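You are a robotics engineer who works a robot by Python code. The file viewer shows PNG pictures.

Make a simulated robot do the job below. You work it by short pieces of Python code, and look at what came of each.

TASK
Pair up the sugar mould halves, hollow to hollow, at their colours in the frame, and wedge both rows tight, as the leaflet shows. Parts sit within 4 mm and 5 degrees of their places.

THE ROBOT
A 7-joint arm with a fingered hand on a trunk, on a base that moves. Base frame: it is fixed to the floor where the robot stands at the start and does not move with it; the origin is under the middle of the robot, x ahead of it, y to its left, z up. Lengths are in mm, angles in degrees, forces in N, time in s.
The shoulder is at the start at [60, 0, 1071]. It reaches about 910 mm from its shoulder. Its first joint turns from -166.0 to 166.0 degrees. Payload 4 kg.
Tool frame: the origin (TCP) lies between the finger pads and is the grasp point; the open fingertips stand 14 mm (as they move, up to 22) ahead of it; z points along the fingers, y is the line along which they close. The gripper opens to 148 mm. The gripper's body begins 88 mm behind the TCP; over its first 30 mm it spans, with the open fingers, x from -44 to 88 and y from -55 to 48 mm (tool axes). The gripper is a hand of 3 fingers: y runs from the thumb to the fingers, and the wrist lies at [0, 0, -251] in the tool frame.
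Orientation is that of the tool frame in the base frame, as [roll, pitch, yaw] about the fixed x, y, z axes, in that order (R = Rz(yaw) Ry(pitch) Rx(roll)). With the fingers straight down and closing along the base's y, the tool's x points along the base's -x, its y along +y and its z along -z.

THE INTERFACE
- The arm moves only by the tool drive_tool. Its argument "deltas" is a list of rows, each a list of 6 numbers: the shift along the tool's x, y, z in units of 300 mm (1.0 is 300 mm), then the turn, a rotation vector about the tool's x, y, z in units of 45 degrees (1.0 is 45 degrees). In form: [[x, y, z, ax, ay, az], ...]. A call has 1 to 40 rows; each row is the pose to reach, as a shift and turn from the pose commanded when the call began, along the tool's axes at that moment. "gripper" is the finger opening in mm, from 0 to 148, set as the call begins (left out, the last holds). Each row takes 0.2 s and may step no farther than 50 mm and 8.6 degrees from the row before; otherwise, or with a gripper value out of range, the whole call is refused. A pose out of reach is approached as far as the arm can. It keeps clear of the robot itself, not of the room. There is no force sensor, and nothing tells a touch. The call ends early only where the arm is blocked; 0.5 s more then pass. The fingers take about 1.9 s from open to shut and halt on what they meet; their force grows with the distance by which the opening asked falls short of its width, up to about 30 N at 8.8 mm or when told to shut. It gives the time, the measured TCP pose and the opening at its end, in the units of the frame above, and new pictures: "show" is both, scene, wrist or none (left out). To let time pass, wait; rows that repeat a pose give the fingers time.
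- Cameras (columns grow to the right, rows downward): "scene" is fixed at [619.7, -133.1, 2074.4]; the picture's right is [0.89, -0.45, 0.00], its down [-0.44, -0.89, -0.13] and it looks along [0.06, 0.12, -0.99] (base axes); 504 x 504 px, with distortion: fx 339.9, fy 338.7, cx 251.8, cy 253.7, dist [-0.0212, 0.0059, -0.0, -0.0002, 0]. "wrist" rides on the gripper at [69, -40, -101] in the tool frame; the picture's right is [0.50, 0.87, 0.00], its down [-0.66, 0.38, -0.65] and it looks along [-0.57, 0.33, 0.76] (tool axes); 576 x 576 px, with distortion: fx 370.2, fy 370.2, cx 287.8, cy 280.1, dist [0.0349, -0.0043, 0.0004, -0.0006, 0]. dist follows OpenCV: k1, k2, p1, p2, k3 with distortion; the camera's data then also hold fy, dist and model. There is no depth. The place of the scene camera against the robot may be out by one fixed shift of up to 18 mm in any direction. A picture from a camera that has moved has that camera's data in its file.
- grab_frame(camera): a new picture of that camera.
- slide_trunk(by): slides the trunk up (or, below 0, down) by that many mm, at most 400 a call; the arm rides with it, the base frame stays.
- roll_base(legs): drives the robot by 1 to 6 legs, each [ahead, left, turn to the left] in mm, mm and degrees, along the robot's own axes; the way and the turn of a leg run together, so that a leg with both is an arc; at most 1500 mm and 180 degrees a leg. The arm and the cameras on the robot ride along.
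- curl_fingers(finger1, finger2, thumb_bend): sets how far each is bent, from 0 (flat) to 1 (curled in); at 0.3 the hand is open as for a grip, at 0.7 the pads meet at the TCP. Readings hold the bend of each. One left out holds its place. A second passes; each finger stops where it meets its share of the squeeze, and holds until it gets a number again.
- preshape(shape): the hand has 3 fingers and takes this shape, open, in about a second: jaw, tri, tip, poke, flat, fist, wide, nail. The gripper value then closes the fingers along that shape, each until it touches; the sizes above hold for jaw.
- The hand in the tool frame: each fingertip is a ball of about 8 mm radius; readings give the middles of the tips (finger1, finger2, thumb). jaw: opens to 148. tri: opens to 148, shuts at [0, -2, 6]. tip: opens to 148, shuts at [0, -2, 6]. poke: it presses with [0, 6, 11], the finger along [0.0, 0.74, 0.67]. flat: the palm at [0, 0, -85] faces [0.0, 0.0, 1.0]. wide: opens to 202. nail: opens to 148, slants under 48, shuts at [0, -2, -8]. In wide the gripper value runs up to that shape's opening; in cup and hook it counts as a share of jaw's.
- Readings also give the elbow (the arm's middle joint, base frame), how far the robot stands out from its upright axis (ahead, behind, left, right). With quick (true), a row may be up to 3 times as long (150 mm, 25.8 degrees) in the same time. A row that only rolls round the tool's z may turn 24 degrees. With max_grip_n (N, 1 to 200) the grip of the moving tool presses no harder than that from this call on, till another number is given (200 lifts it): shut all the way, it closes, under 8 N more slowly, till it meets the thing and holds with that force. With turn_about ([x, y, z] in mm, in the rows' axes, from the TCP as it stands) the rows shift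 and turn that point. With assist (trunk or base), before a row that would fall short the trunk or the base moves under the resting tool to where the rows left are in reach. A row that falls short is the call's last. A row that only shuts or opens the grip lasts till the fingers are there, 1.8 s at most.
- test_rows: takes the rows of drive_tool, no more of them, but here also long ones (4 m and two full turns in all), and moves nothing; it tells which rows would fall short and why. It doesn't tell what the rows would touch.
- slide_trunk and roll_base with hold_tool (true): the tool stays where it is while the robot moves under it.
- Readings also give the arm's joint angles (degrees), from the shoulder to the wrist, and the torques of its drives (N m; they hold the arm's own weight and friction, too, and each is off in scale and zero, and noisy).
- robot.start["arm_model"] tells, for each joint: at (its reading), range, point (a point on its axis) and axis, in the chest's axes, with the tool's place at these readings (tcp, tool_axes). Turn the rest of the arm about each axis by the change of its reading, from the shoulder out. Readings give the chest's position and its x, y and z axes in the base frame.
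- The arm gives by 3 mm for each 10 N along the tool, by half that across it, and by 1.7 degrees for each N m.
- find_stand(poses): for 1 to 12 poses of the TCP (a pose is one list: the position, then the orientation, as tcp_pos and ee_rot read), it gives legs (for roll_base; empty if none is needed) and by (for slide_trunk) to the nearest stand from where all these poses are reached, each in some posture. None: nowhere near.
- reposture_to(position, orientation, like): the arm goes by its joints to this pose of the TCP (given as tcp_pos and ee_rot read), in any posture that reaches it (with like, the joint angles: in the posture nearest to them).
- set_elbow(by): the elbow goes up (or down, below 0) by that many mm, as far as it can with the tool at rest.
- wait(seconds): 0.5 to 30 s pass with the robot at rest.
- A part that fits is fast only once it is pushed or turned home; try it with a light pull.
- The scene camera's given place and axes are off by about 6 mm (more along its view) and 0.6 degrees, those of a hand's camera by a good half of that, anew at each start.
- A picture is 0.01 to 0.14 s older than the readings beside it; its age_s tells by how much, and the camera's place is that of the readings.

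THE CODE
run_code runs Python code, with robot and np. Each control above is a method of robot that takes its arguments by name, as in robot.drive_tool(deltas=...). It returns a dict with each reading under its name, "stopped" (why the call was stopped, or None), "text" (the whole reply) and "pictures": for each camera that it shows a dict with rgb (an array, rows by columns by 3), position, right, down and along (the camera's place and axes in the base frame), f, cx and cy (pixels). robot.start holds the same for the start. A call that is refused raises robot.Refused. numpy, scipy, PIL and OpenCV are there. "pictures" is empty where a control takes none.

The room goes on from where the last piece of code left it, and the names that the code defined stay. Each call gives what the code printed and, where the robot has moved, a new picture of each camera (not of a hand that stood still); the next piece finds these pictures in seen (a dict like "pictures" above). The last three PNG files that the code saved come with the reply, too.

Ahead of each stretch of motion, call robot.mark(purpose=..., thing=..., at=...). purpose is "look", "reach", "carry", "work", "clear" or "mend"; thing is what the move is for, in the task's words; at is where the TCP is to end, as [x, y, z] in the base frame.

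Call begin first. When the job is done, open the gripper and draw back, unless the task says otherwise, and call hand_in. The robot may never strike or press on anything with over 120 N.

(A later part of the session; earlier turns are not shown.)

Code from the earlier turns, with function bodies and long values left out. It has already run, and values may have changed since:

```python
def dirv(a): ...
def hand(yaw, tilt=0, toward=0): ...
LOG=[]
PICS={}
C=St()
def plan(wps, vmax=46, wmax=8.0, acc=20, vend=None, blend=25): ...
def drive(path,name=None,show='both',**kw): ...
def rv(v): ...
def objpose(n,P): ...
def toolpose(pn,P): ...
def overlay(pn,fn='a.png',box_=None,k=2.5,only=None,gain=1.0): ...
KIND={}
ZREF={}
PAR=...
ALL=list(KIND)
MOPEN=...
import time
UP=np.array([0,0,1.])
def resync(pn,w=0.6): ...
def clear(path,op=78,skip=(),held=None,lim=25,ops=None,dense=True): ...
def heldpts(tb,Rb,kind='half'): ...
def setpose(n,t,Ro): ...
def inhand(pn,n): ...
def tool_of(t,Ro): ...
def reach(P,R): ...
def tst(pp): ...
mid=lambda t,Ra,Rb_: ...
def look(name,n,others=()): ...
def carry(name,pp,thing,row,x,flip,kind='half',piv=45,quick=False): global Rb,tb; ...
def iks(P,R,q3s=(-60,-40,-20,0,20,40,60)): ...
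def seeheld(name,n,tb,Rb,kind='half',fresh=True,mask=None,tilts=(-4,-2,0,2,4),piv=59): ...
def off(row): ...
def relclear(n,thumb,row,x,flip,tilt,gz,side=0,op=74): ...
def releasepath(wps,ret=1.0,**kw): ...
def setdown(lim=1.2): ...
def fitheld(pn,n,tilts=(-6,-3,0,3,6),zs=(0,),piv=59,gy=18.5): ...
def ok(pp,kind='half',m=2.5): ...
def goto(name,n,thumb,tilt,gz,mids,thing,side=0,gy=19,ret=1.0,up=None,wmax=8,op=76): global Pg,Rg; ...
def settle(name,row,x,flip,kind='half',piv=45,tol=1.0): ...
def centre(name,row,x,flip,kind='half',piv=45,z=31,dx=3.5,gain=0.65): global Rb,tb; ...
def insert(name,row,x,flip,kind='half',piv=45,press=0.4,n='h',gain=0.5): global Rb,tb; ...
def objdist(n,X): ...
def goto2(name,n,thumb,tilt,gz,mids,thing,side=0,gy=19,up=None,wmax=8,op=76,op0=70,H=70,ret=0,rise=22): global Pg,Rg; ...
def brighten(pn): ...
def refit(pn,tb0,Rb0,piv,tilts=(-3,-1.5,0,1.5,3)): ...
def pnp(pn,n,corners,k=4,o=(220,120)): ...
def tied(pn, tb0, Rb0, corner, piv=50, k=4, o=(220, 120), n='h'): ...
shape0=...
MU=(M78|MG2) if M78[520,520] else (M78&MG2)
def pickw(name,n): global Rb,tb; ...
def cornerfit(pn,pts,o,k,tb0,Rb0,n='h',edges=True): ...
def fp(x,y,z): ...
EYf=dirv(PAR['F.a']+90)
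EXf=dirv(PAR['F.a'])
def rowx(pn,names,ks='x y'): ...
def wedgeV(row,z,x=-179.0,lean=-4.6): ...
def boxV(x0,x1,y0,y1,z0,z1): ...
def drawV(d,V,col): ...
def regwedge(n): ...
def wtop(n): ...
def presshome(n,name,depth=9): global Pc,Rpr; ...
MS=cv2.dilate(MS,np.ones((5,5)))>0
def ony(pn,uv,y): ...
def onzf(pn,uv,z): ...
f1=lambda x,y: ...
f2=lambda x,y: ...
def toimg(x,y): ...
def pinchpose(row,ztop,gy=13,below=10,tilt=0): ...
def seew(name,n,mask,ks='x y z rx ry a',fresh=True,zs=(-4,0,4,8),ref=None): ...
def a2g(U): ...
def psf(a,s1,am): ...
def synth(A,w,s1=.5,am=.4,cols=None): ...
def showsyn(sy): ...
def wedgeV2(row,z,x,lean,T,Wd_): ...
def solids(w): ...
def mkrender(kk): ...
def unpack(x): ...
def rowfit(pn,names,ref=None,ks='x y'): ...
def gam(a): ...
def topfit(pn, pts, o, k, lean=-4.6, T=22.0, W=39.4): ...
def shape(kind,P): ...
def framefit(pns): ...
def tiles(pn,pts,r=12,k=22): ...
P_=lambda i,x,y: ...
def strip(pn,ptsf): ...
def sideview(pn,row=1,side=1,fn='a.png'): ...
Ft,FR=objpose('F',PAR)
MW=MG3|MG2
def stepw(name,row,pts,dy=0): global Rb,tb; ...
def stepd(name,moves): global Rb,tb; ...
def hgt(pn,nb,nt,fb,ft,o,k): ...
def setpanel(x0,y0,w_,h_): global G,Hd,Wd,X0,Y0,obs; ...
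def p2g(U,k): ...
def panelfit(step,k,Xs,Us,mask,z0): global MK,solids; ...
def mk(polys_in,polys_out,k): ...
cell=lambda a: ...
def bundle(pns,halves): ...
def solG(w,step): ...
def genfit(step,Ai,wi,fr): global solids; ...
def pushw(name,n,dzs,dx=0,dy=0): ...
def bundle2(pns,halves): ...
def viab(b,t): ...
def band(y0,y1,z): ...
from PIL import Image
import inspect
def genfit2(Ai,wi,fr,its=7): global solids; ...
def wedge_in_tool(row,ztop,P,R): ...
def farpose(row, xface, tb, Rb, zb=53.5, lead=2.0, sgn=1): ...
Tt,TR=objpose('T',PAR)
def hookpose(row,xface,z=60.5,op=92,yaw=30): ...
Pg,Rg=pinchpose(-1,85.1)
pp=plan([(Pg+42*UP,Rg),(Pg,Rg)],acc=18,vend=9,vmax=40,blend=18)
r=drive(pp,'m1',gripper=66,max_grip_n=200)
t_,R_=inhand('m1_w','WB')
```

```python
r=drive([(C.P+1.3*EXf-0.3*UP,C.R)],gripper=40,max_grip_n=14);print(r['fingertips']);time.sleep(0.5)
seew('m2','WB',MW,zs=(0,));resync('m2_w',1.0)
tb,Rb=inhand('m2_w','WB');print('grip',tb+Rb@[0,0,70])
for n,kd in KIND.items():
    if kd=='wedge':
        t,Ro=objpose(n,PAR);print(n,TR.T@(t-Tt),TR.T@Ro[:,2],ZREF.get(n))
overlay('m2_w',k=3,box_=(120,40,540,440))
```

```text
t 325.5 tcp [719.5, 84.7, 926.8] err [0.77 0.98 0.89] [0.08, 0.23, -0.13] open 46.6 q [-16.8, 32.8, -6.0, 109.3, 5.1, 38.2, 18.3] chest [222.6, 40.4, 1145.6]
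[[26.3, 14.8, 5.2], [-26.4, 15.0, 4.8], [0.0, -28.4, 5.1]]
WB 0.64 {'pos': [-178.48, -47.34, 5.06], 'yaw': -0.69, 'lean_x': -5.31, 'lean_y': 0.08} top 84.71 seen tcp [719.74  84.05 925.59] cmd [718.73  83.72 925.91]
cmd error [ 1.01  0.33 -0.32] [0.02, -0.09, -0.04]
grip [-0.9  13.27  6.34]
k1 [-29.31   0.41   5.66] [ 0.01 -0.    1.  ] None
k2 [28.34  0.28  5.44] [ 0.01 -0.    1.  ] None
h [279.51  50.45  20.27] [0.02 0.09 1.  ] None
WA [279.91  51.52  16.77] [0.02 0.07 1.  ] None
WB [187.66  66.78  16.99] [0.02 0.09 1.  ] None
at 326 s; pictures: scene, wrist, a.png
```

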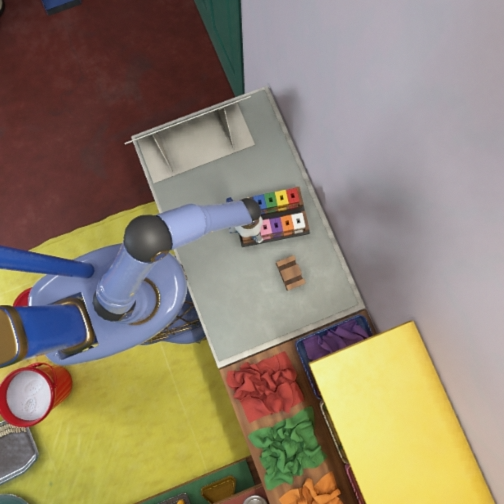

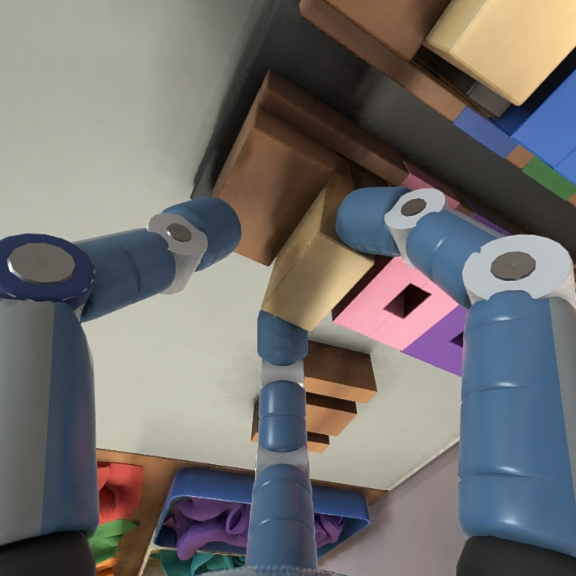

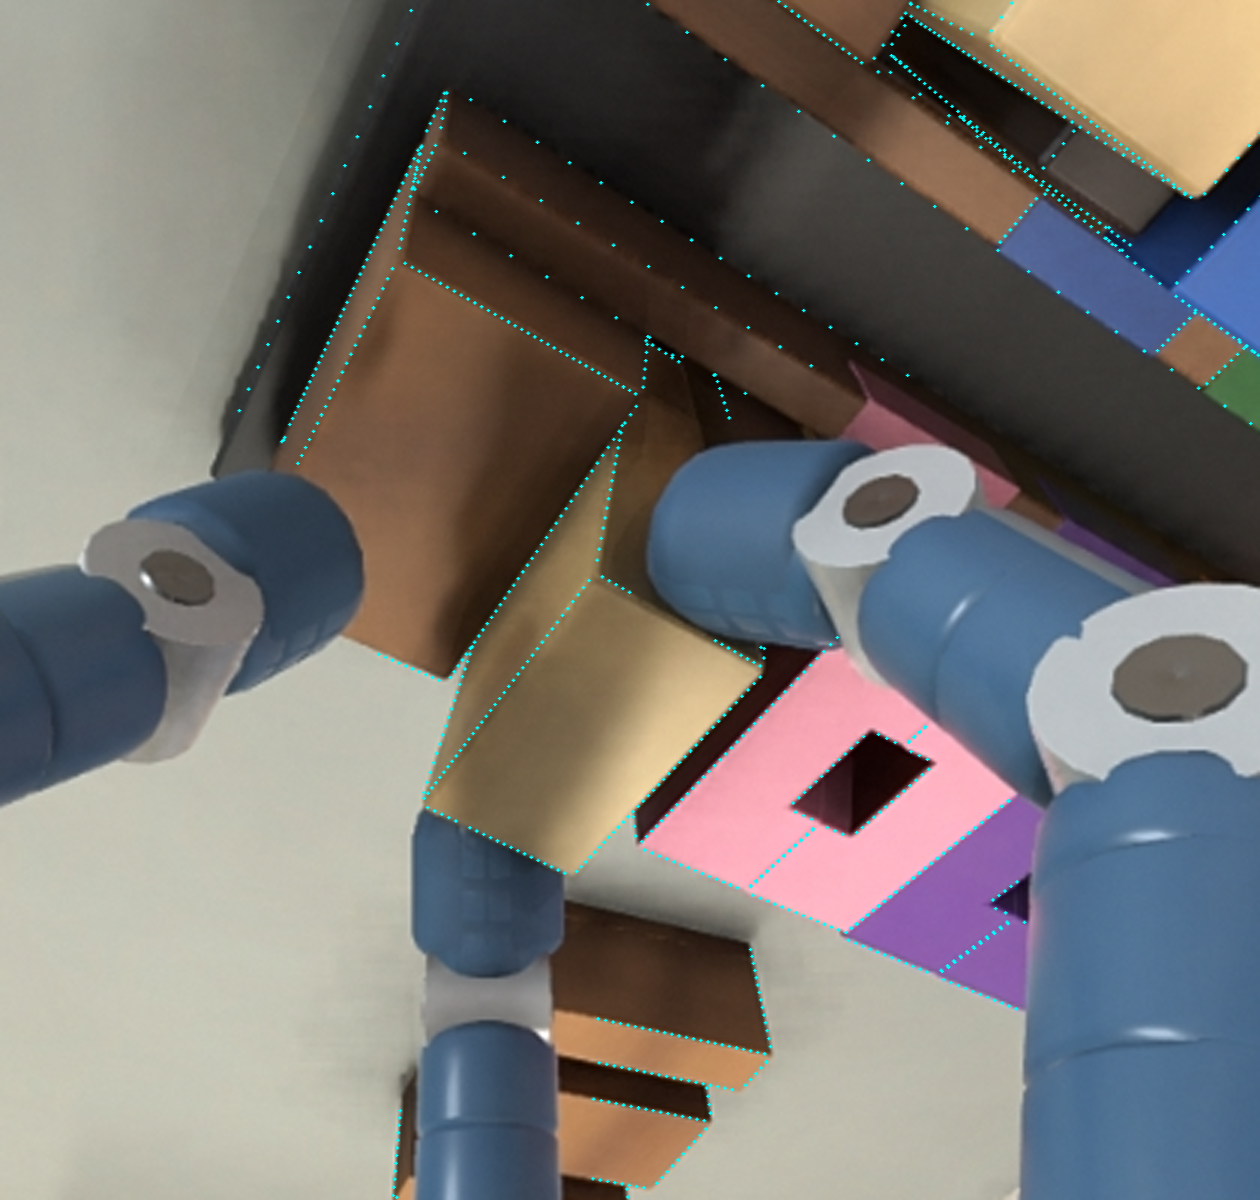

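```python
ALL.remove('WB')
def standpose(z,tb,Rb,dx=0):
    Tt,TR=objpose('T',PAR);R=TR@Rb.T
    return Tt+TR@[28.45+dx,0,z]-R@tb,R
P0,R0=C.P.copy(),C.R.copy();ax=-0.083*EXf+UP
Ps,Rs_=standpose(42,tb,Rb)
pp=[(P0+d*ax,R0) for d in(3,10,24,44)]
sv=(C.P,C.R);C.P,C.R=pp[-1]
pp+=plan([(P0+72*ax,R0),(P0+74*ax-55*EYf+10*EXf,mid(.3,R0,Rs_)),(Ps+25*UP,Rs_),(Ps,Rs_)],acc=24,vend=10,vmax=44,wmax=8.3,blend=16)
C.P,C.R=sv
print(len(pp),clear(pp[3:],48,held=heldpts(tb,Rb,'wedge'),lim=15,dense=False),tst(pp))
print(clear([standpose(6,tb,Rb)],66,lim=15,dense=False))
```

```text
17 {'F': (4.6, 'held', 0), 'T': (7.5, 'held', 13), 'B7': (13.1, 'held', 3), 'SB': (2.6, 'held', 0)} every row is in reach
{}
at 326 s; pictures: scene, wrist
```

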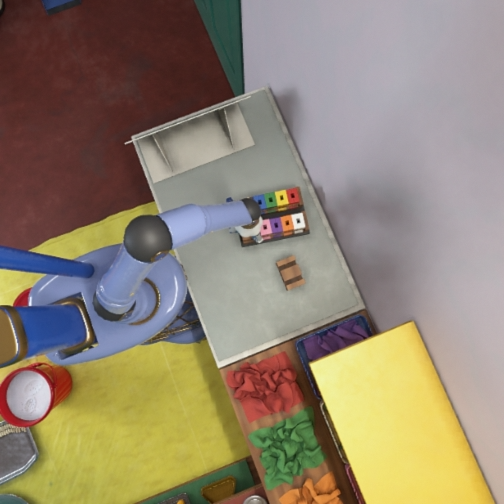

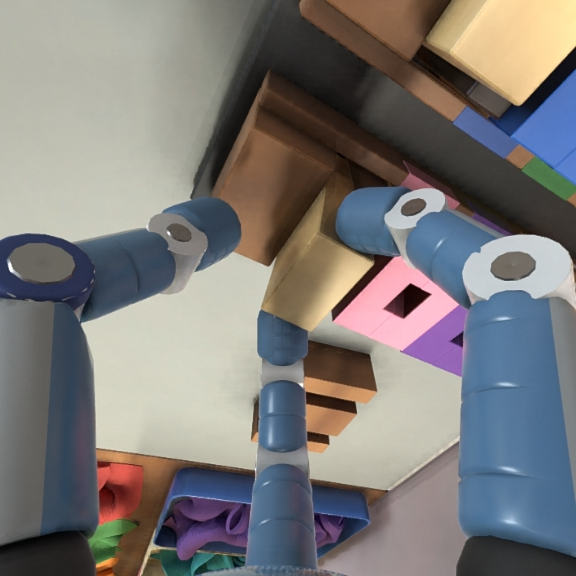

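```python
robot.mark(purpose='mend',thing='wedge (to its stand for a moment)',at=standpose(6,tb,Rb)[0].round().tolist())
r=drive(pp,'m3');print(r['fingertips']);time.sleep(0.4)
tb,Rb=seeheld('m3','h',tb,Rb,kind='wedge',mask=MW,piv=70,tilts=(-3,-1,1,3))
t,Ro=objpose('h',PAR);print('in stand axes',TR.T@(t-Tt),TR.T@Ro[:,2],TR.T@Ro[:,0]);resync('m3_w',1.0)
overlay('m3_w',k=3,box_=(120,40,540,440))
```

```text
t 329.5 tcp [794.5, -76.2, 950.8] err [ 1.92 -1.77 -1.31] [0.35, 0.53, 0.12] open 41.2 q [-5.1, 44.0, -21.4, 85.7, 24.0, 56.5, 64.4] chest [222.2, 40.4, 1145.7]
[[25.0, 13.9, 5.9], [-25.8, 14.2, 6.1], [0.1, -26.8, 6.1]]
m3_w 615 med 0.27 | 
score 0.42 (0.42) moved 1.7 mm 3.5 deg in tool: bottom [ 0.95 14.55 77.25] grip [-0.18 12.03  7.3 ]
{'x': 0.45, 'y': 0.62, 'z': 0.55, 'rx': 0.03, 'ry': 0.28, 'rz': 0.03} {'pos': [-81.84, -186.91, 28.52], 'yaw': -77.89, 'lean_x': 0.58, 'lean_y': -3.3}
in stand axes [32.97 -3.13 40.46] [-0.06  0.    1.  ] [1.   0.03 0.06]
cmd error [ 2.37 -1.15 -0.76] [0.38, 0.8, 0.15]
at 329 s; pictures: scene, wrist, a.png
```

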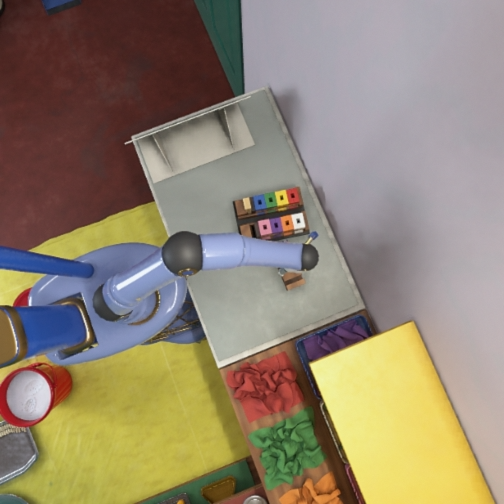

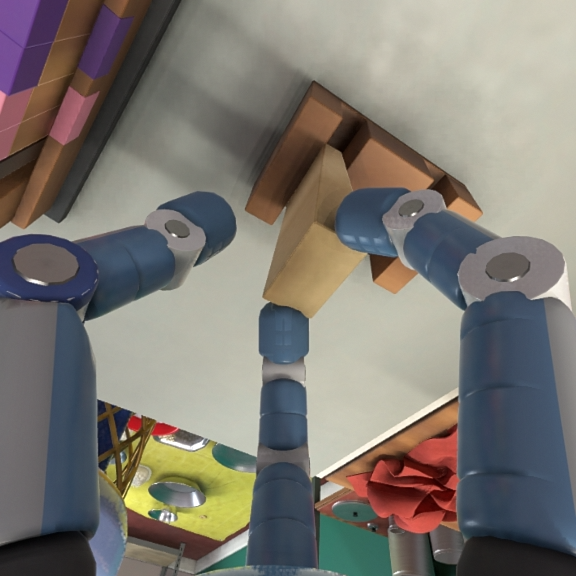

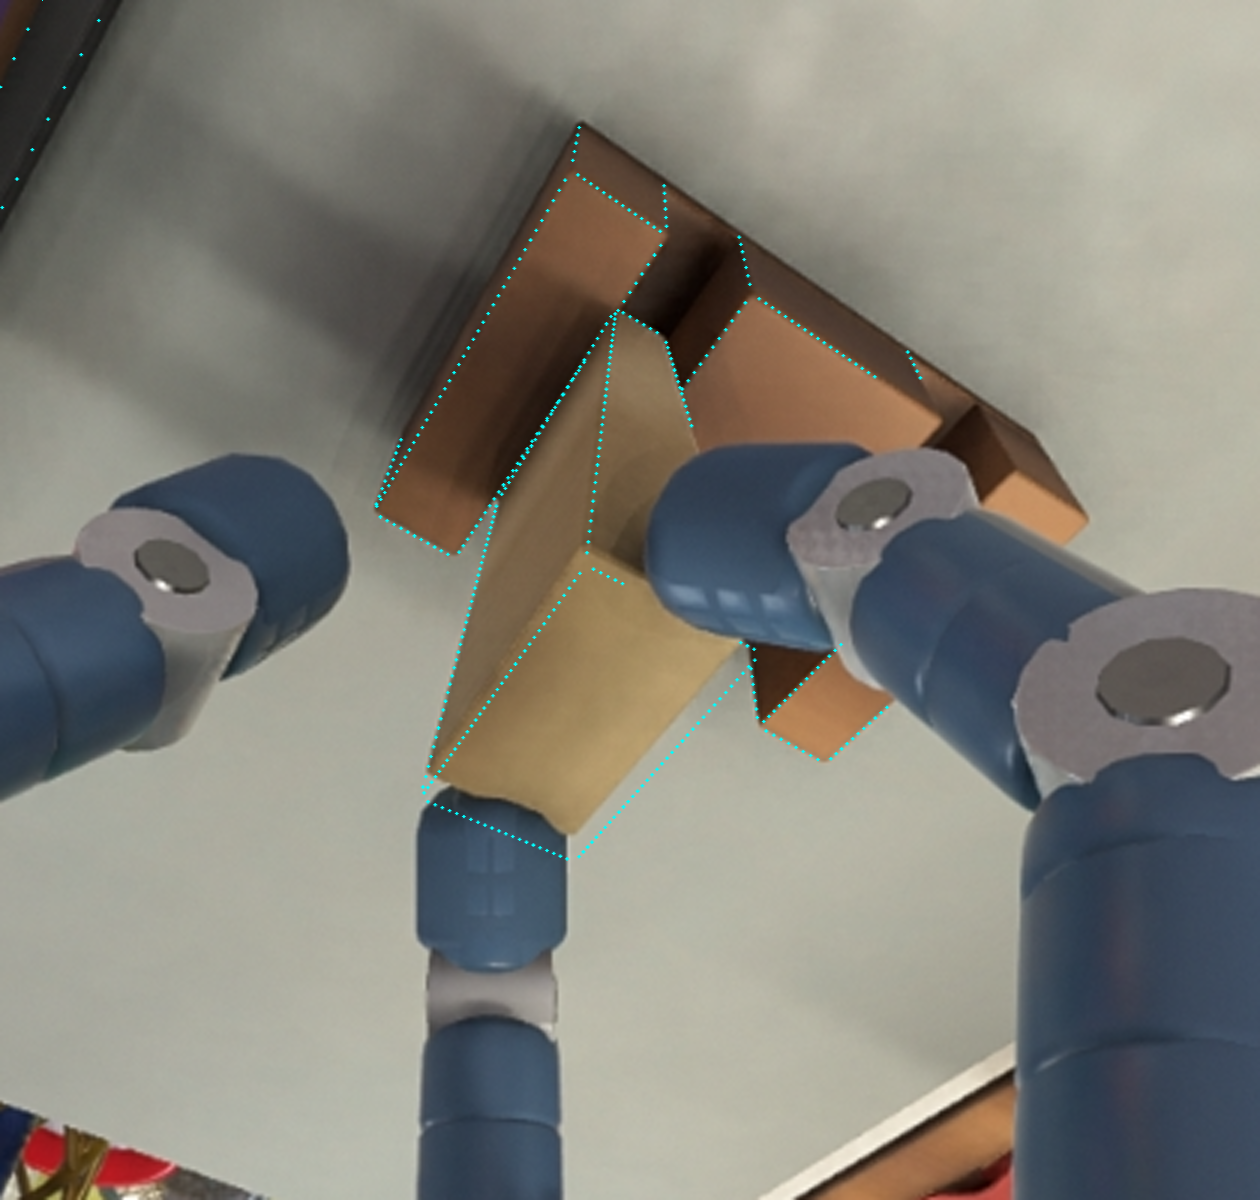

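```python
tb0,Rb0=tb.copy(),Rb.copy()
tb,Rb=fitheld('m3_w','h',tilts=(-3,0,3),zs=(-2,-3,-4,-5,-6),piv=70)
t,Ro=objpose('h',PAR);print('in stand axes',TR.T@(t-Tt),TR.T@Ro[:,2],TR.T@Ro[:,0])
overlay('m3_w',k=3,box_=(120,40,540,440))
print(list(PICS)[-70:])
for e in LOG[-62:]: print(e.get('time_s'),(FR.T@(np.array(e['tcp_pos'])-Ft)).round(1) if 'tcp_pos' in e else None,e.get('opening'),e.get('joint torques'))
```

```text
score 0.66 (0.50) moved 6.1 mm 0.7 deg in tool: bottom [-0.58 16.1  83.14] grip [-1.13 12.99 13.21]
in stand axes [31.97 -1.52 34.47] [-0.05 -0.01  1.  ] [1.   0.03 0.05]
['v1d_w', 'v2a_s', 'v2a_w', 'v2g_w', 'v2p_w', 'v2q_w', 'v2d_w', 'p1a_s', 'p1a_w', 'p1g_w', 'p1p_w', 'p1q_w', 'p1d_w', 'p2a_s', 'p2a_w', 'p2g_w', 'p2p_w', 'p2d_w', 's2a_s', 's2a_w', 's2g_w', 's2p_w', 's2d_w', 'now_w', 'now_s', 's1a_s', 's1a_w', 's1g_w', 's1p_w', 's1d_w', 'k2a_s', 'k2a_w', 'k2g_w', 'k2p_w', 'k2q_w', 'k2d_w', 'k2h_s', 'k2h_w', 'k2h2_w', 'k2r_w', 'k2s_w', 'k2t_w', 'k2u_w', 'k2v_w', 'k2w_w', 'k2x_w', 'k2y_w', 'k2z_w', 'k2aa_w', 'k2ab_w', 'k2ac_w', 'k2ad_w', 'k2ae_w', 'k2af_w', 'k2ag_w', 'k2ah_w', 'k2ai_w', 'k2aj_w', 'k2ak_w', 'k1a_s', 'k1a_w', 'k1g_w', 'k1p_w', 'k1q_w', 'k1r_w', 'k1s_w', 'k1t_w', 'k1u_w', 'fin_s', 'fin_w']
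220.2 [-148.   -46.3  101. ] 56.7 [-0.31, -19.63, -0.89, -5.36, -0.01, 0.36, 0.01]
221.7 [-143.3  -45.6   71. ] 56.8 [-0.27, -19.2, -0.92, -5.63, -0.06, 0.25, 0.01]
226.0 [-347.6 -430.9   88.9] 74.8 [-0.41, -13.59, -1.57, -3.9, -0.19, 0.28, 0.02]
227.1 [-345.3 -425.    55.9] 74.8 [-0.32, -13.77, -1.33, -3.46, -0.09, 0.28, -0.02]
228.4 [-345.3 -425.    55.9] 53.2 [-0.06, -13.82, -1.32, -3.73, -0.09, 0.36, -0.01]
232.1 [-173.   -46.4  105.3] 55.7 [0.09, -18.0, -0.49, -5.24, 0.14, 0.32, -0.05]
233.7 [-164.2  -45.    68.4] 56.3 [-0.09, -19.24, -0.68, -5.37, 0.07, 0.01, 0.0]
238.3 [ -67.3 -333.7   83.5] 75.3 [0.01, -19.65, -0.82, -5.37, -0.24, 0.14, -0.05]
239.3 [ -68.8 -333.6   52.5] 75.3 [0.29, -19.84, -0.23, -5.25, -0.22, 0.13, -0.04]
241.0 [ -68.8 -333.6   52.9] 56.6 [0.11, -19.45, -0.24, -5.43, -0.17, 0.33, -0.06]
244.6 [-190.8  -48.    99.5] 55.9 [-0.08, -18.06, -0.14, -5.06, 0.13, 0.37, -0.07]
246.3 [-182.2  -47.3   64.4] 55.4 [-0.32, -18.85, -0.32, -5.06, 0.11, 0.3, 0.01]
247.9 [-181.1  -47.8   89.1] 71.6 [-0.26, -17.46, -0.32, -5.47, 0.04, 0.5, 0.02]
251.2 [-368.   206.9   90. ] 75.4 [0.17, -14.12, -0.02, -5.2, 0.26, -0.1, -0.06]
252.2 [-372.3  207.1   47.8] 75.4 [0.35, -16.03, 0.21, -4.24, 0.21, 0.0, -0.05]
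253.7 [-373.6  205.3   49. ] 55.4 [-0.45, -15.45, -0.35, -4.14, 0.03, 0.14, 0.02]
257.4 [-190.7   46.    99.1] 55.7 [-0.41, -19.25, -0.19, -5.39, 0.17, 0.34, 0.01]
259.1 [-183.1   47.    61.3] 55.6 [-0.52, -19.7, 0.1, -5.26, 0.22, 0.3, 0.01]
260.8 [-184.5   47.5   83.7] 71.8 [0.35, -18.58, -0.15, -5.61, 0.13, 0.38, -0.05]
263.9 [ -85.6 -180.6  103.9] 66.3 [-0.22, -17.8, -1.68, -5.22, 0.15, 0.05, -0.05]
265.0 [ -86.5 -178.5   69.9] 66.3 [0.19, -17.81, -1.67, -5.48, 0.17, 0.04, -0.04]
266.4 [ -86.3 -178.7   69.8] 43.7 [-0.32, -18.21, -1.76, -5.33, 0.18, 0.18, -0.01]
269.7 [-195.3   49.   141.5] 44.2 [-0.47, -17.41, -0.03, -5.6, 0.18, 0.16, 0.03]
271.4 [-195.3   47.7   87.5] 44.2 [0.03, -17.18, -0.3, -4.81, 0.03, 0.17, -0.04]
272.8 [-195.9   48.8   77.6] 44.1 [-1.34, -12.85, 1.1, -2.5, 0.44, 0.56, -0.02]
274.1 [-196.3   51.7  103.5] 55.8 [-0.33, -16.08, -0.37, -5.02, 0.01, -0.01, 0.02]
276.4 [-185.4   48.4   94. ] 4.9 [-1.13, -12.39, 0.57, -3.51, 0.31, 0.02, 0.03]
277.6 [-197.5   49.   108.6] 59.7 [0.27, -16.05, 0.02, -5.65, 0.13, 0.17, -0.06]
278.6 [-199.9   47.    77.6] 59.8 [-0.01, -17.19, -0.25, -4.85, 0.04, 0.04, -0.04]
280.9 [-194.9   47.7   76.5] 40.5 [-0.75, -16.45, 0.49, -3.07, 0.21, 1.41, 0.0]
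282.4 [-197.1   47.3   85. ] 40.8 [-0.47, -16.38, 0.45, -4.24, 0.24, 0.99, -0.02]
283.3 [-195.9   47.8   86.9] 40.4 [-1.17, -16.94, 0.53, -5.13, 0.33, 0.59, 0.03]
284.5 [-198.8   49.3   86.1] 59.0 [-0.22, -17.04, -0.33, -5.04, 0.03, 0.05, 0.01]
285.0 [-199.2   48.4   83.3] 59.1 [-0.32, -16.77, -0.28, -4.92, 0.02, 0.08, 0.01]
287.1 [-197.4   47.8   84.6] 41.2 [0.36, -17.2, -0.84, -5.88, -0.08, -0.17, -0.01]
289.2 [-201.6  -45.8  143.2] 40.8 [-0.47, -14.11, -0.33, -5.45, -0.04, 0.06, 0.02]
290.5 [-195.5  -46.8  129.5] 41.1 [-0.49, -13.99, 0.0, -5.25, 0.08, 0.0, 0.03]
292.1 [-196.1  -48.7  105.7] 41.1 [-0.38, -14.59, -0.31, -5.44, -0.01, -0.04, 0.01]
293.2 [-197.6  -45.4   98.9] 41.3 [-0.29, -14.55, -0.06, -5.33, 0.09, 0.13, 0.03]
294.7 [-199.7  -47.4   89.5] 41.3 [-0.27, -14.32, -0.17, -5.01, 0.01, 0.23, 0.01]
295.8 [-199.1  -46.3   87.6] 40.8 [0.02, -14.72, -0.22, -4.82, 0.04, 0.12, -0.04]
296.7 [-197.6  -47.    85.5] 40.9 [0.03, -14.73, -0.23, -4.16, -0.02, 0.35, -0.05]
297.8 [-199.5  -47.7   85.1] 53.2 [-0.16, -16.11, -0.77, -6.28, -0.1, -0.5, 0.01]
298.5 [-200.9  -47.4   86.8] 67.0 [-0.17, -14.9, -0.24, -4.8, 0.03, 0.17, -0.01]
300.0 [-198.   -48.2   85.4] 41.1 [0.07, -15.29, -0.59, -4.97, -0.05, -0.19, 0.01]
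301.1 [-197.8  -49.2   80.5] 40.6 [0.24, -13.58, -0.47, -3.58, -0.07, 0.16, -0.02]
302.2 [-197.5  -46.9   83.3] 40.1 [-0.32, -15.17, -0.54, -5.52, 0.0, -0.03, 0.01]
303.4 [-198.1  -47.    80.1] 40.8 [-0.54, -12.71, 0.1, -2.81, 0.08, 0.3, 0.01]
304.7 [-200.3  -47.5  102.6] 67.7 [-0.4, -14.17, -0.48, -5.12, -0.04, 0.17, 0.03]
308.0 [ -69.6 -263.   102.1] 66.8 [-0.35, -18.79, 0.75, -5.55, -0.11, 0.05, 0.02]
309.0 [ -72.5 -262.3   74.9] 66.8 [-0.53, -18.02, 0.97, -5.7, -0.06, 0.12, 0.02]
310.9 [ -72.3 -261.2   74.7] 40.3 [-0.32, -17.75, 1.13, -5.05, 0.02, 0.17, -0.03]
314.8 [-204.4   48.6  144.1] 40.3 [0.39, -16.04, 0.26, -5.51, 0.1, -0.01, -0.05]
316.4 [-201.7   50.5  101. ] 40.0 [-0.25, -16.78, 0.01, -5.35, -0.02, 0.01, 0.0]
317.9 [-200.2   46.7   90.3] 39.7 [0.19, -16.1, 0.15, -5.46, 0.07, 0.06, -0.02]
318.7 [-200.    47.9   89.9] 40.3 [-0.15, -15.78, 0.4, -4.86, 0.2, 0.37, -0.06]
319.7 [-199.8   47.9   83.6] 40.1 [-0.56, -15.01, 0.48, -3.69, 0.16, 0.26, 0.01]
321.0 [-201.7   47.7  110.3] 65.6 [-0.3, -15.77, -0.04, -5.59, 0.01, 0.17, 0.03]
322.8 [-85.8 -19.9 162.2] 146.8 [-0.22, -18.79, 1.19, -5.77, 0.54, 0.22, 0.01]
324.8 [-199.9  -47.    82.7] 63.3 [0.23, -14.92, 0.08, -4.62, 0.11, 0.03, -0.04]
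325.5 [-198.7  -45.6   82.3] 46.6 [-0.12, -14.82, 0.52, -4.43, 0.21, 0.58, -0.05]
329.5 [ -83.2 -180.5  106.3] 41.2 [-0.75, -16.88, -1.16, -4.78, 0.21, -0.08, -0.01]
at 329 s; pictures: a.png
```

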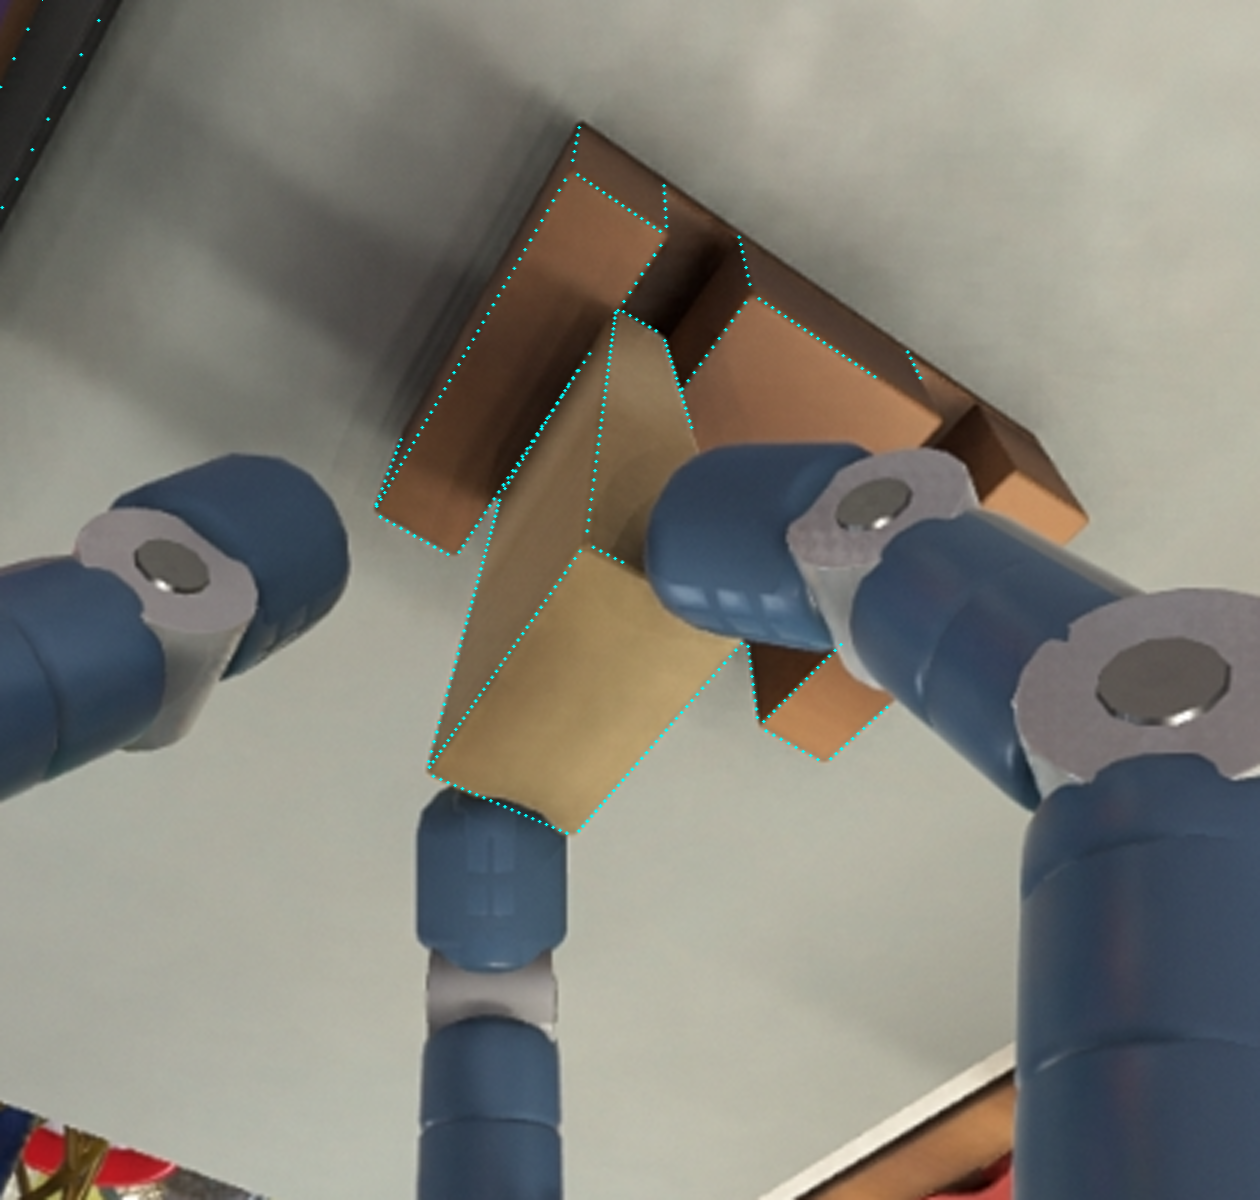

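```python
pp=[standpose(z,tb,Rb,dx) for z,dx in((34,1.2),(29,0),(20,0),(12,0),(7.5,0),(6.0,0))]
r=drive(pp,'m4');print(r['fingertips'],r['joint torques']);time.sleep(0.3)
tb,Rb=seeheld('m4','h',tb,Rb,kind='wedge',mask=MW,piv=70,tilts=(-1,1))
t,Ro=objpose('h',PAR);print('in stand axes',TR.T@(t-Tt),TR.T@Ro[:,2],TR.T@Ro[:,0]);resync('m4_w',1.0)
overlay('m4_w',k=3,box_=(120,40,540,440))
```

```text
t 331.2 tcp [792.8, -75.2, 925.0] err [-0.4  -0.41  2.62] [-0.31, -0.52, -0.07] open 39.8 q [-7.3, 45.8, -22.2, 88.2, 23.6, 50.8, 66.9] chest [222.2, 40.4, 1145.6]
[[24.0, 15.1, 6.0], [-23.7, 14.0, 6.3], [0.1, -26.8, 6.1]] [-0.73, -15.3, -0.66, -3.6, 0.23, 0.32, 0.02]
m4_w 288 med 0.30 | 
score 0.19 (0.17) moved 4.3 mm 2.3 deg in tool: bottom [-1.2  14.33 87.22] grip [-2.17 13.97 17.23]
{'x': 0.7, 'y': 0.05, 'z': -0.45, 'rx': 0.05, 'ry': -0.04, 'rz': 0.13} {'pos': [-83.74, -190.51, -7.73], 'yaw': -80.03, 'lean_x': -0.59, 'lean_y': -2.18}
in stand axes [29.77 -0.61  4.2 ] [-0.04  0.02  1.  ] [ 1.   -0.01  0.04]
cmd error [ 0.29 -0.36  2.18] [-0.25, -0.56, 0.06]
at 331 s; pictures: scene, wrist, a.png
```

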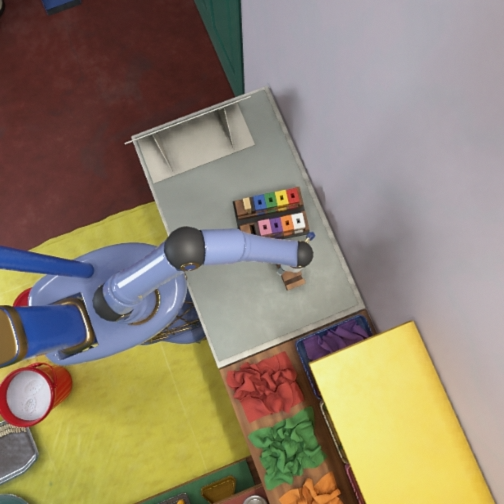

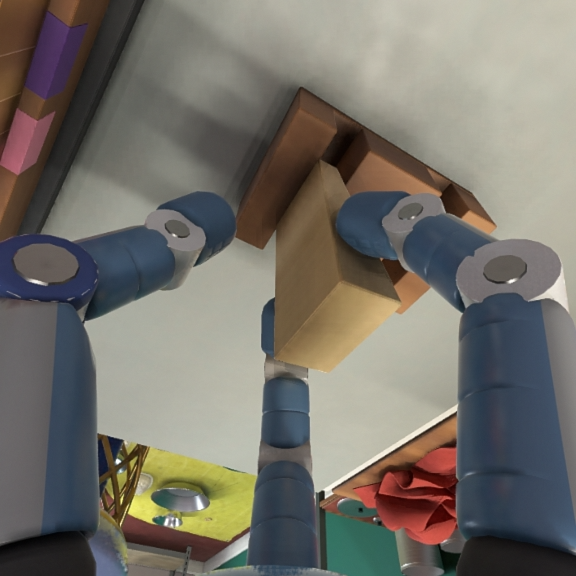

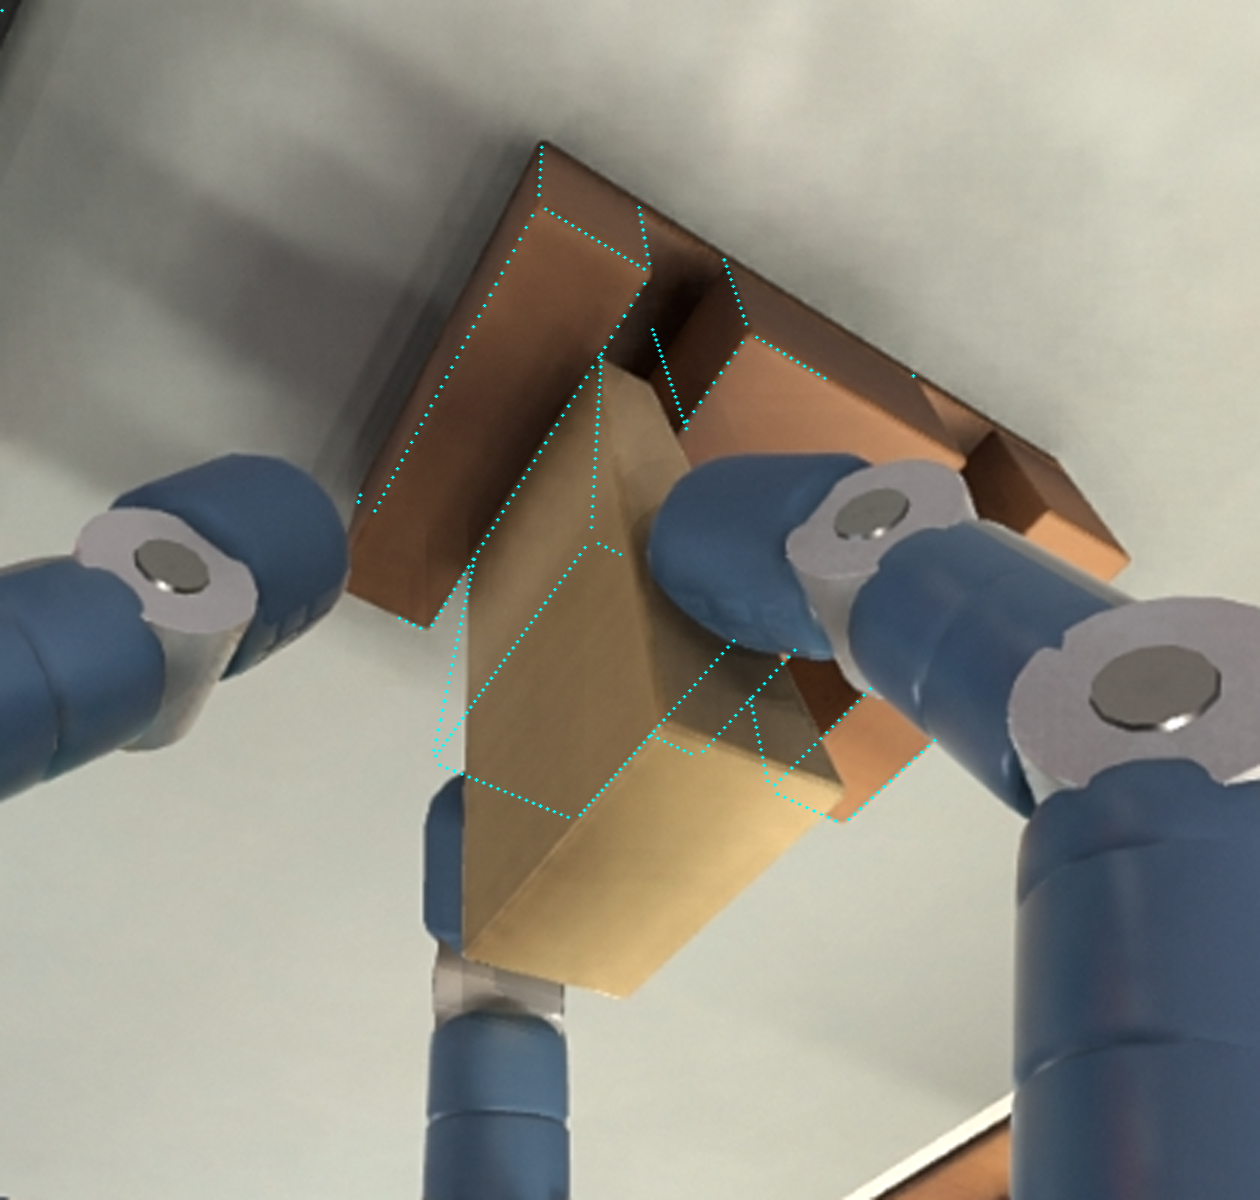

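```python
T_,R_=toolpose('m4_w',PAR)
setpose('h',Tt+TR@[32.5,-1.5,35.5],TR@rv([0,-4,0]))
PICS['m4_w']['mask']=MW
tb,Rb=fitheld('m4_w','h',tilts=(-4,-2,0,2,4),zs=(-2,0,2),piv=0)
t,Ro=objpose('h',PAR);print('in stand axes',TR.T@(t-Tt),TR.T@Ro[:,2],TR.T@Ro[:,0])
overlay('m4_w',k=3,box_=(120,40,540,440))
```

```text
score 0.75 (0.75) moved 0.5 mm 4.0 deg in tool: bottom [-0.29 10.14 56.54] grip [-0.29 10.14 56.54]
in stand axes [32.67 -1.52 35.04] [-0.14 -0.    0.99] [ 0.99 -0.01  0.14]
at 331 s; pictures: a.png
```

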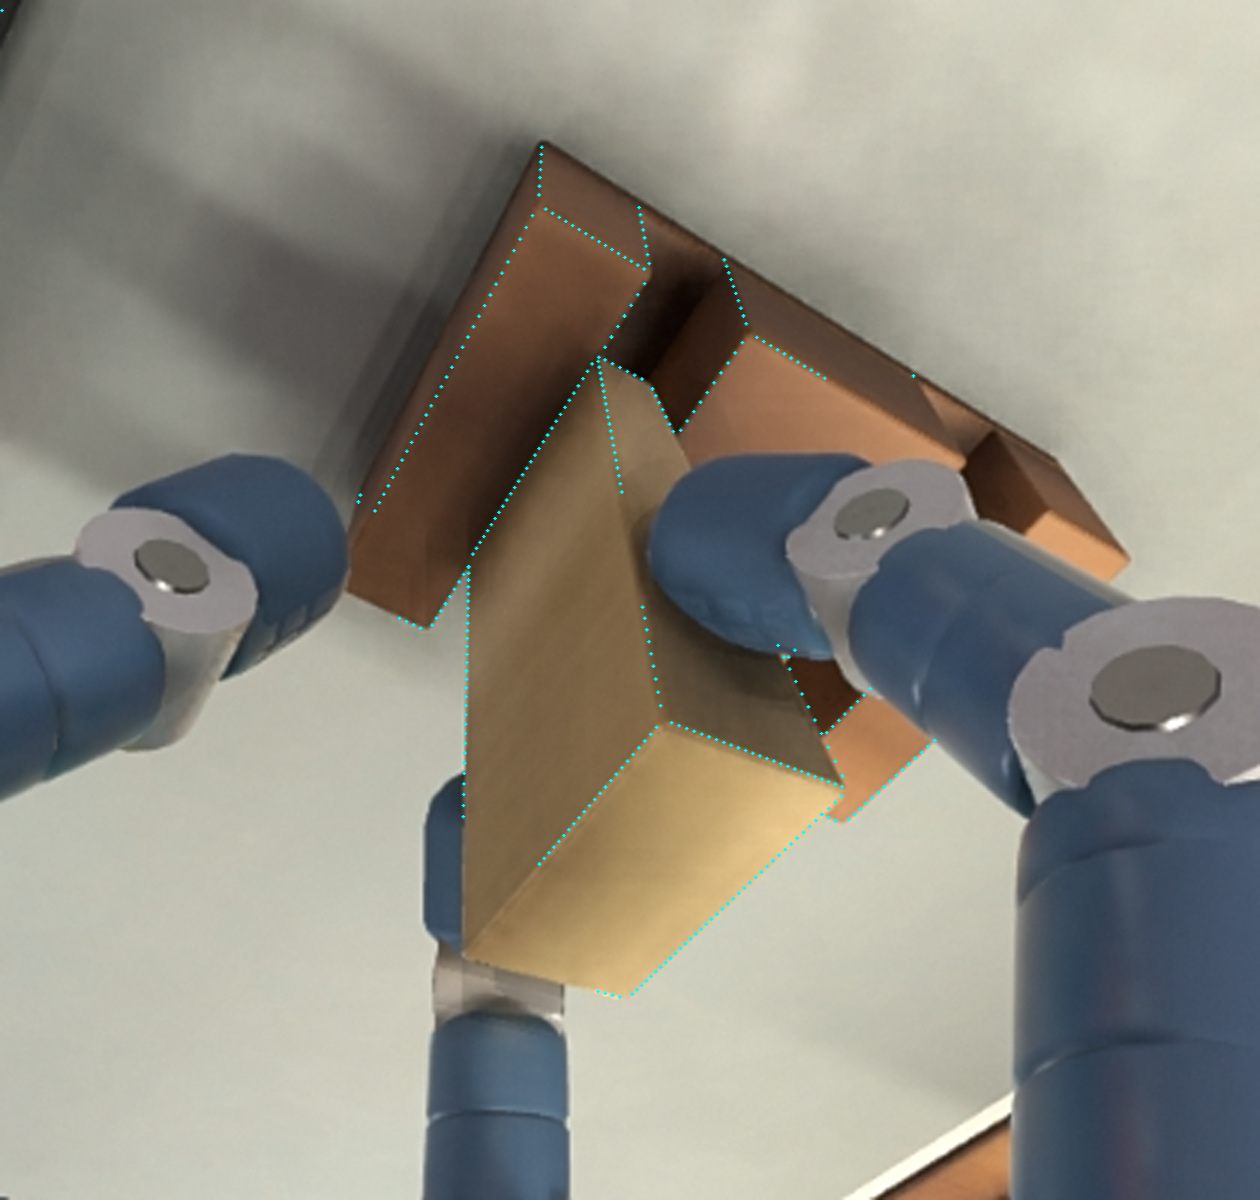

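```python
C.P,C.R=[x.copy() for x in LOG[-1]['cmd']]
Ps,Rs_=standpose(41,tb,Rb)
P0,R0=C.P.copy(),C.R.copy()
pp=[(P0+5*UP,R0),(P0+8*UP+0.3*(Ps-P0)*[1,1,0],mid(.3,R0,Rs_)),(Ps+1*UP,Rs_),(Ps,Rs_)]
print(Ps-P0,clear(pp,48,lim=15))
r=drive(pp,'m5');print(r['fingertips'],r['joint torques']);time.sleep(0.3)
tb,Rb=seeheld('m5','h',tb,Rb,kind='wedge',mask=MW,piv=50,tilts=(-3,-1,1,3))
t,Ro=objpose('h',PAR);print('in stand axes',TR.T@(t-Tt),TR.T@Ro[:,2],TR.T@Ro[:,0]);resync('m5_w',1.0)
overlay('m5_w',k=3,box_=(120,40,540,440))
```

```text
[-1.13  3.42  6.5 ] {}
t 332.5 tcp [791.3, -69.3, 927.6] err [-0.77  2.07 -1.28] [0.2, -0.46, -0.02] open 39.0 q [-15.1, 45.3, -27.1, 90.7, 18.4, 47.5, 73.8] chest [222.6, 40.6, 1145.6]
[[23.6, 12.7, 6.2], [-24.5, 13.4, 5.7], [0.1, -26.8, 6.1]] [-0.15, -17.64, -2.48, -5.64, -0.07, 0.07, 0.0]
m5_w 210 med 0.13 | 
score 0.71 (0.71) moved 1.6 mm 1.0 deg in tool: bottom [ 0.2   8.76 57.32] grip [ 0.05 13.69  7.56]
{'x': 0.72, 'y': -0.87, 'z': 0.34, 'rx': -0.12, 'ry': 0.0, 'rz': 0.04} {'pos': [-83.78, -189.22, 27.2], 'yaw': -78.81, 'lean_x': -1.04, 'lean_y': -0.32}
in stand axes [31.05 -0.81 39.13] [-0.    0.02  1.  ] [1.   0.01 0.  ]
cmd error [-0.05  1.2  -0.94] [0.08, -0.46, 0.02]
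at 332 s; pictures: scene, wrist, a.png
```

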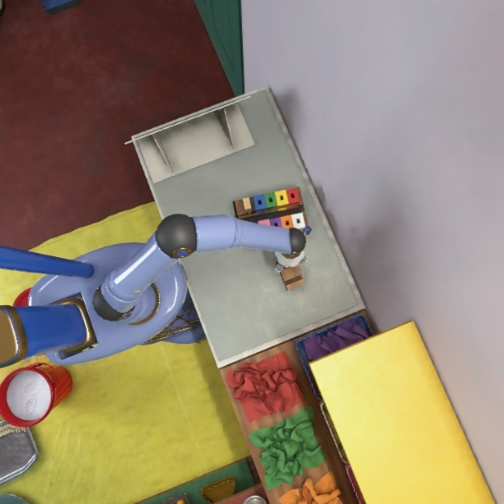

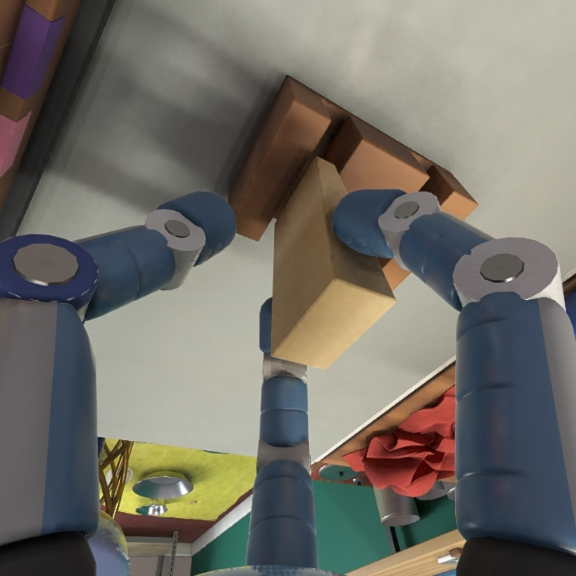

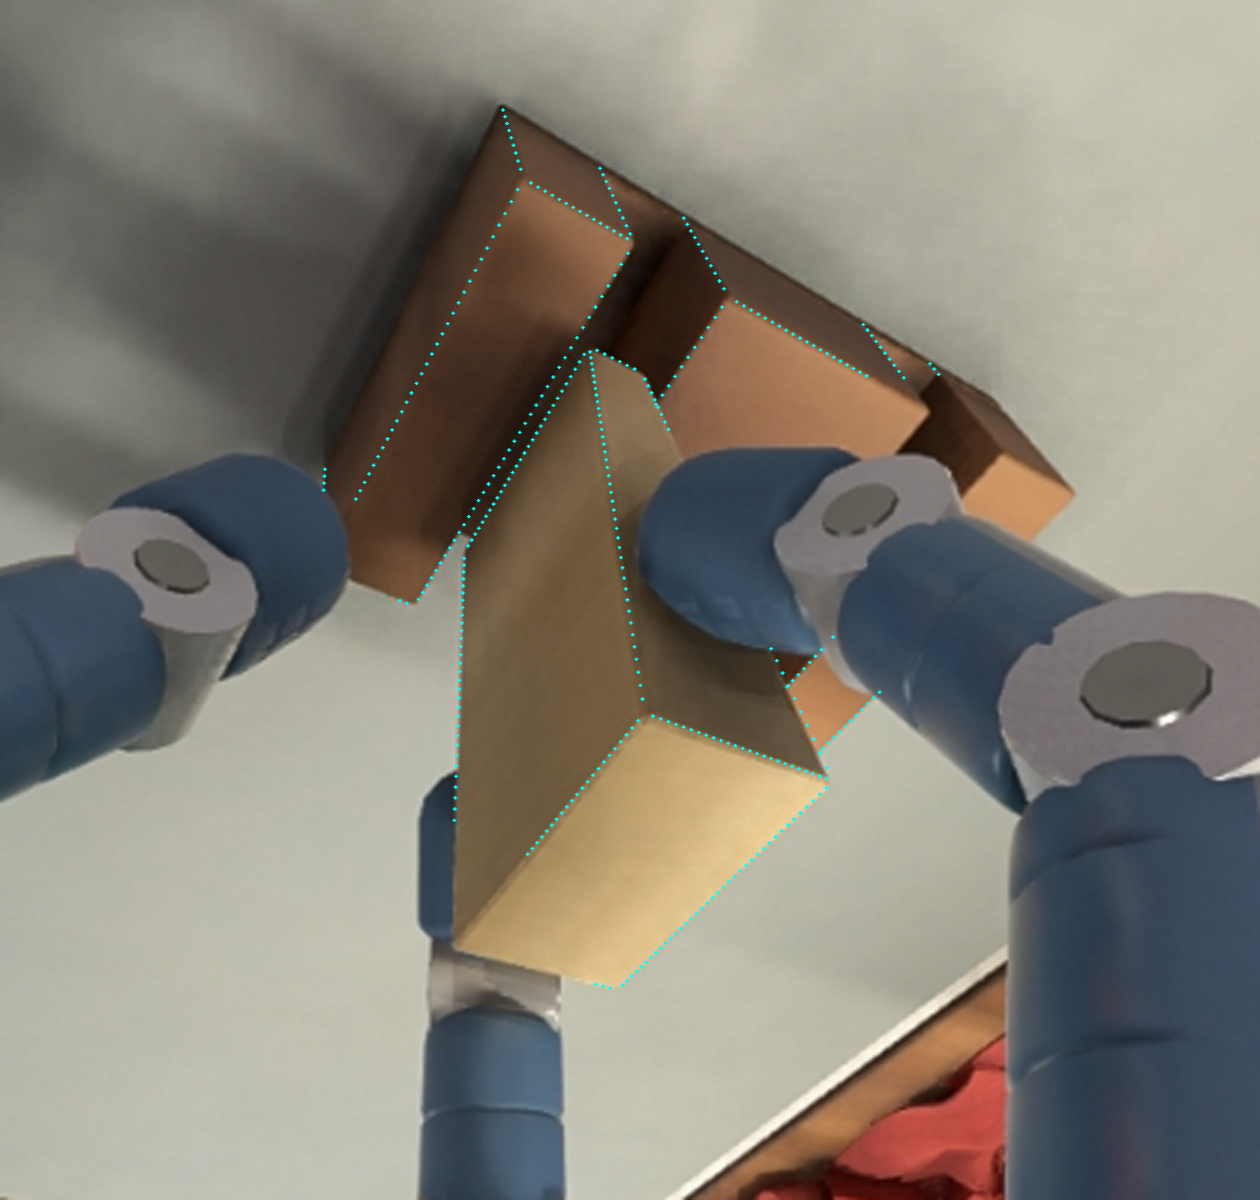

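```python
pp=[standpose(z,tb,Rb,dx) for z,dx in((38.5,-0.3),(33,-0.3),(22,0),(12,0),(7.5,0),(6.2,0))]
print(clear(pp,66,lim=15))
r=drive(pp,'m6');print(r['fingertips'],r['joint torques']);time.sleep(0.3)
tb,Rb=seeheld('m6','h',tb,Rb,kind='wedge',mask=MW,piv=50,tilts=(-1,1))
t,Ro=objpose('h',PAR);print('in stand axes',TR.T@(t-Tt),TR.T@Ro[:,2],TR.T@Ro[:,0]);resync('m6_w',1.0)
overlay('m6_w',k=3,box_=(120,40,540,440))
```

```text
{'T': (13.8, 'f1', 5)}
t 334.1 tcp [792.6, -73.4, 895.1] err [ 0.35 -0.72  0.12] [-0.43, 0.08, -0.13] open 40.2 q [-14.3, 49.5, -26.3, 89.4, 19.3, 45.7, 74.3] chest [222.6, 40.5, 1145.6]
[[24.5, 14.7, 5.8], [-23.6, 14.4, 6.3], [0.1, -26.8, 6.1]] [-0.28, -18.79, -2.54, -4.82, -0.05, -0.02, -0.01]
m6_w 172 med 0.09 | 
score 0.74 (0.74) moved 0.7 mm 0.8 deg in tool: bottom [-0.44  8.59 57.14] grip [-0.39 14.18  7.46]
{'x': -0.52, 'y': 0.02, 'z': -0.06, 'rx': 0.08, 'ry': 0.06, 'rz': 0.08} {'pos': [-84.79, -192.92, -5.43], 'yaw': -79.72, 'lean_x': 0.38, 'lean_y': -0.33}
in stand axes [27.59  0.85  6.5 ] [-0.01 -0.01  1.  ] [ 1.   -0.    0.01]
cmd error [-0.16 -0.69  0.05] [-0.35, 0.15, -0.05]
at 334 s; pictures: scene, wrist, a.png
```

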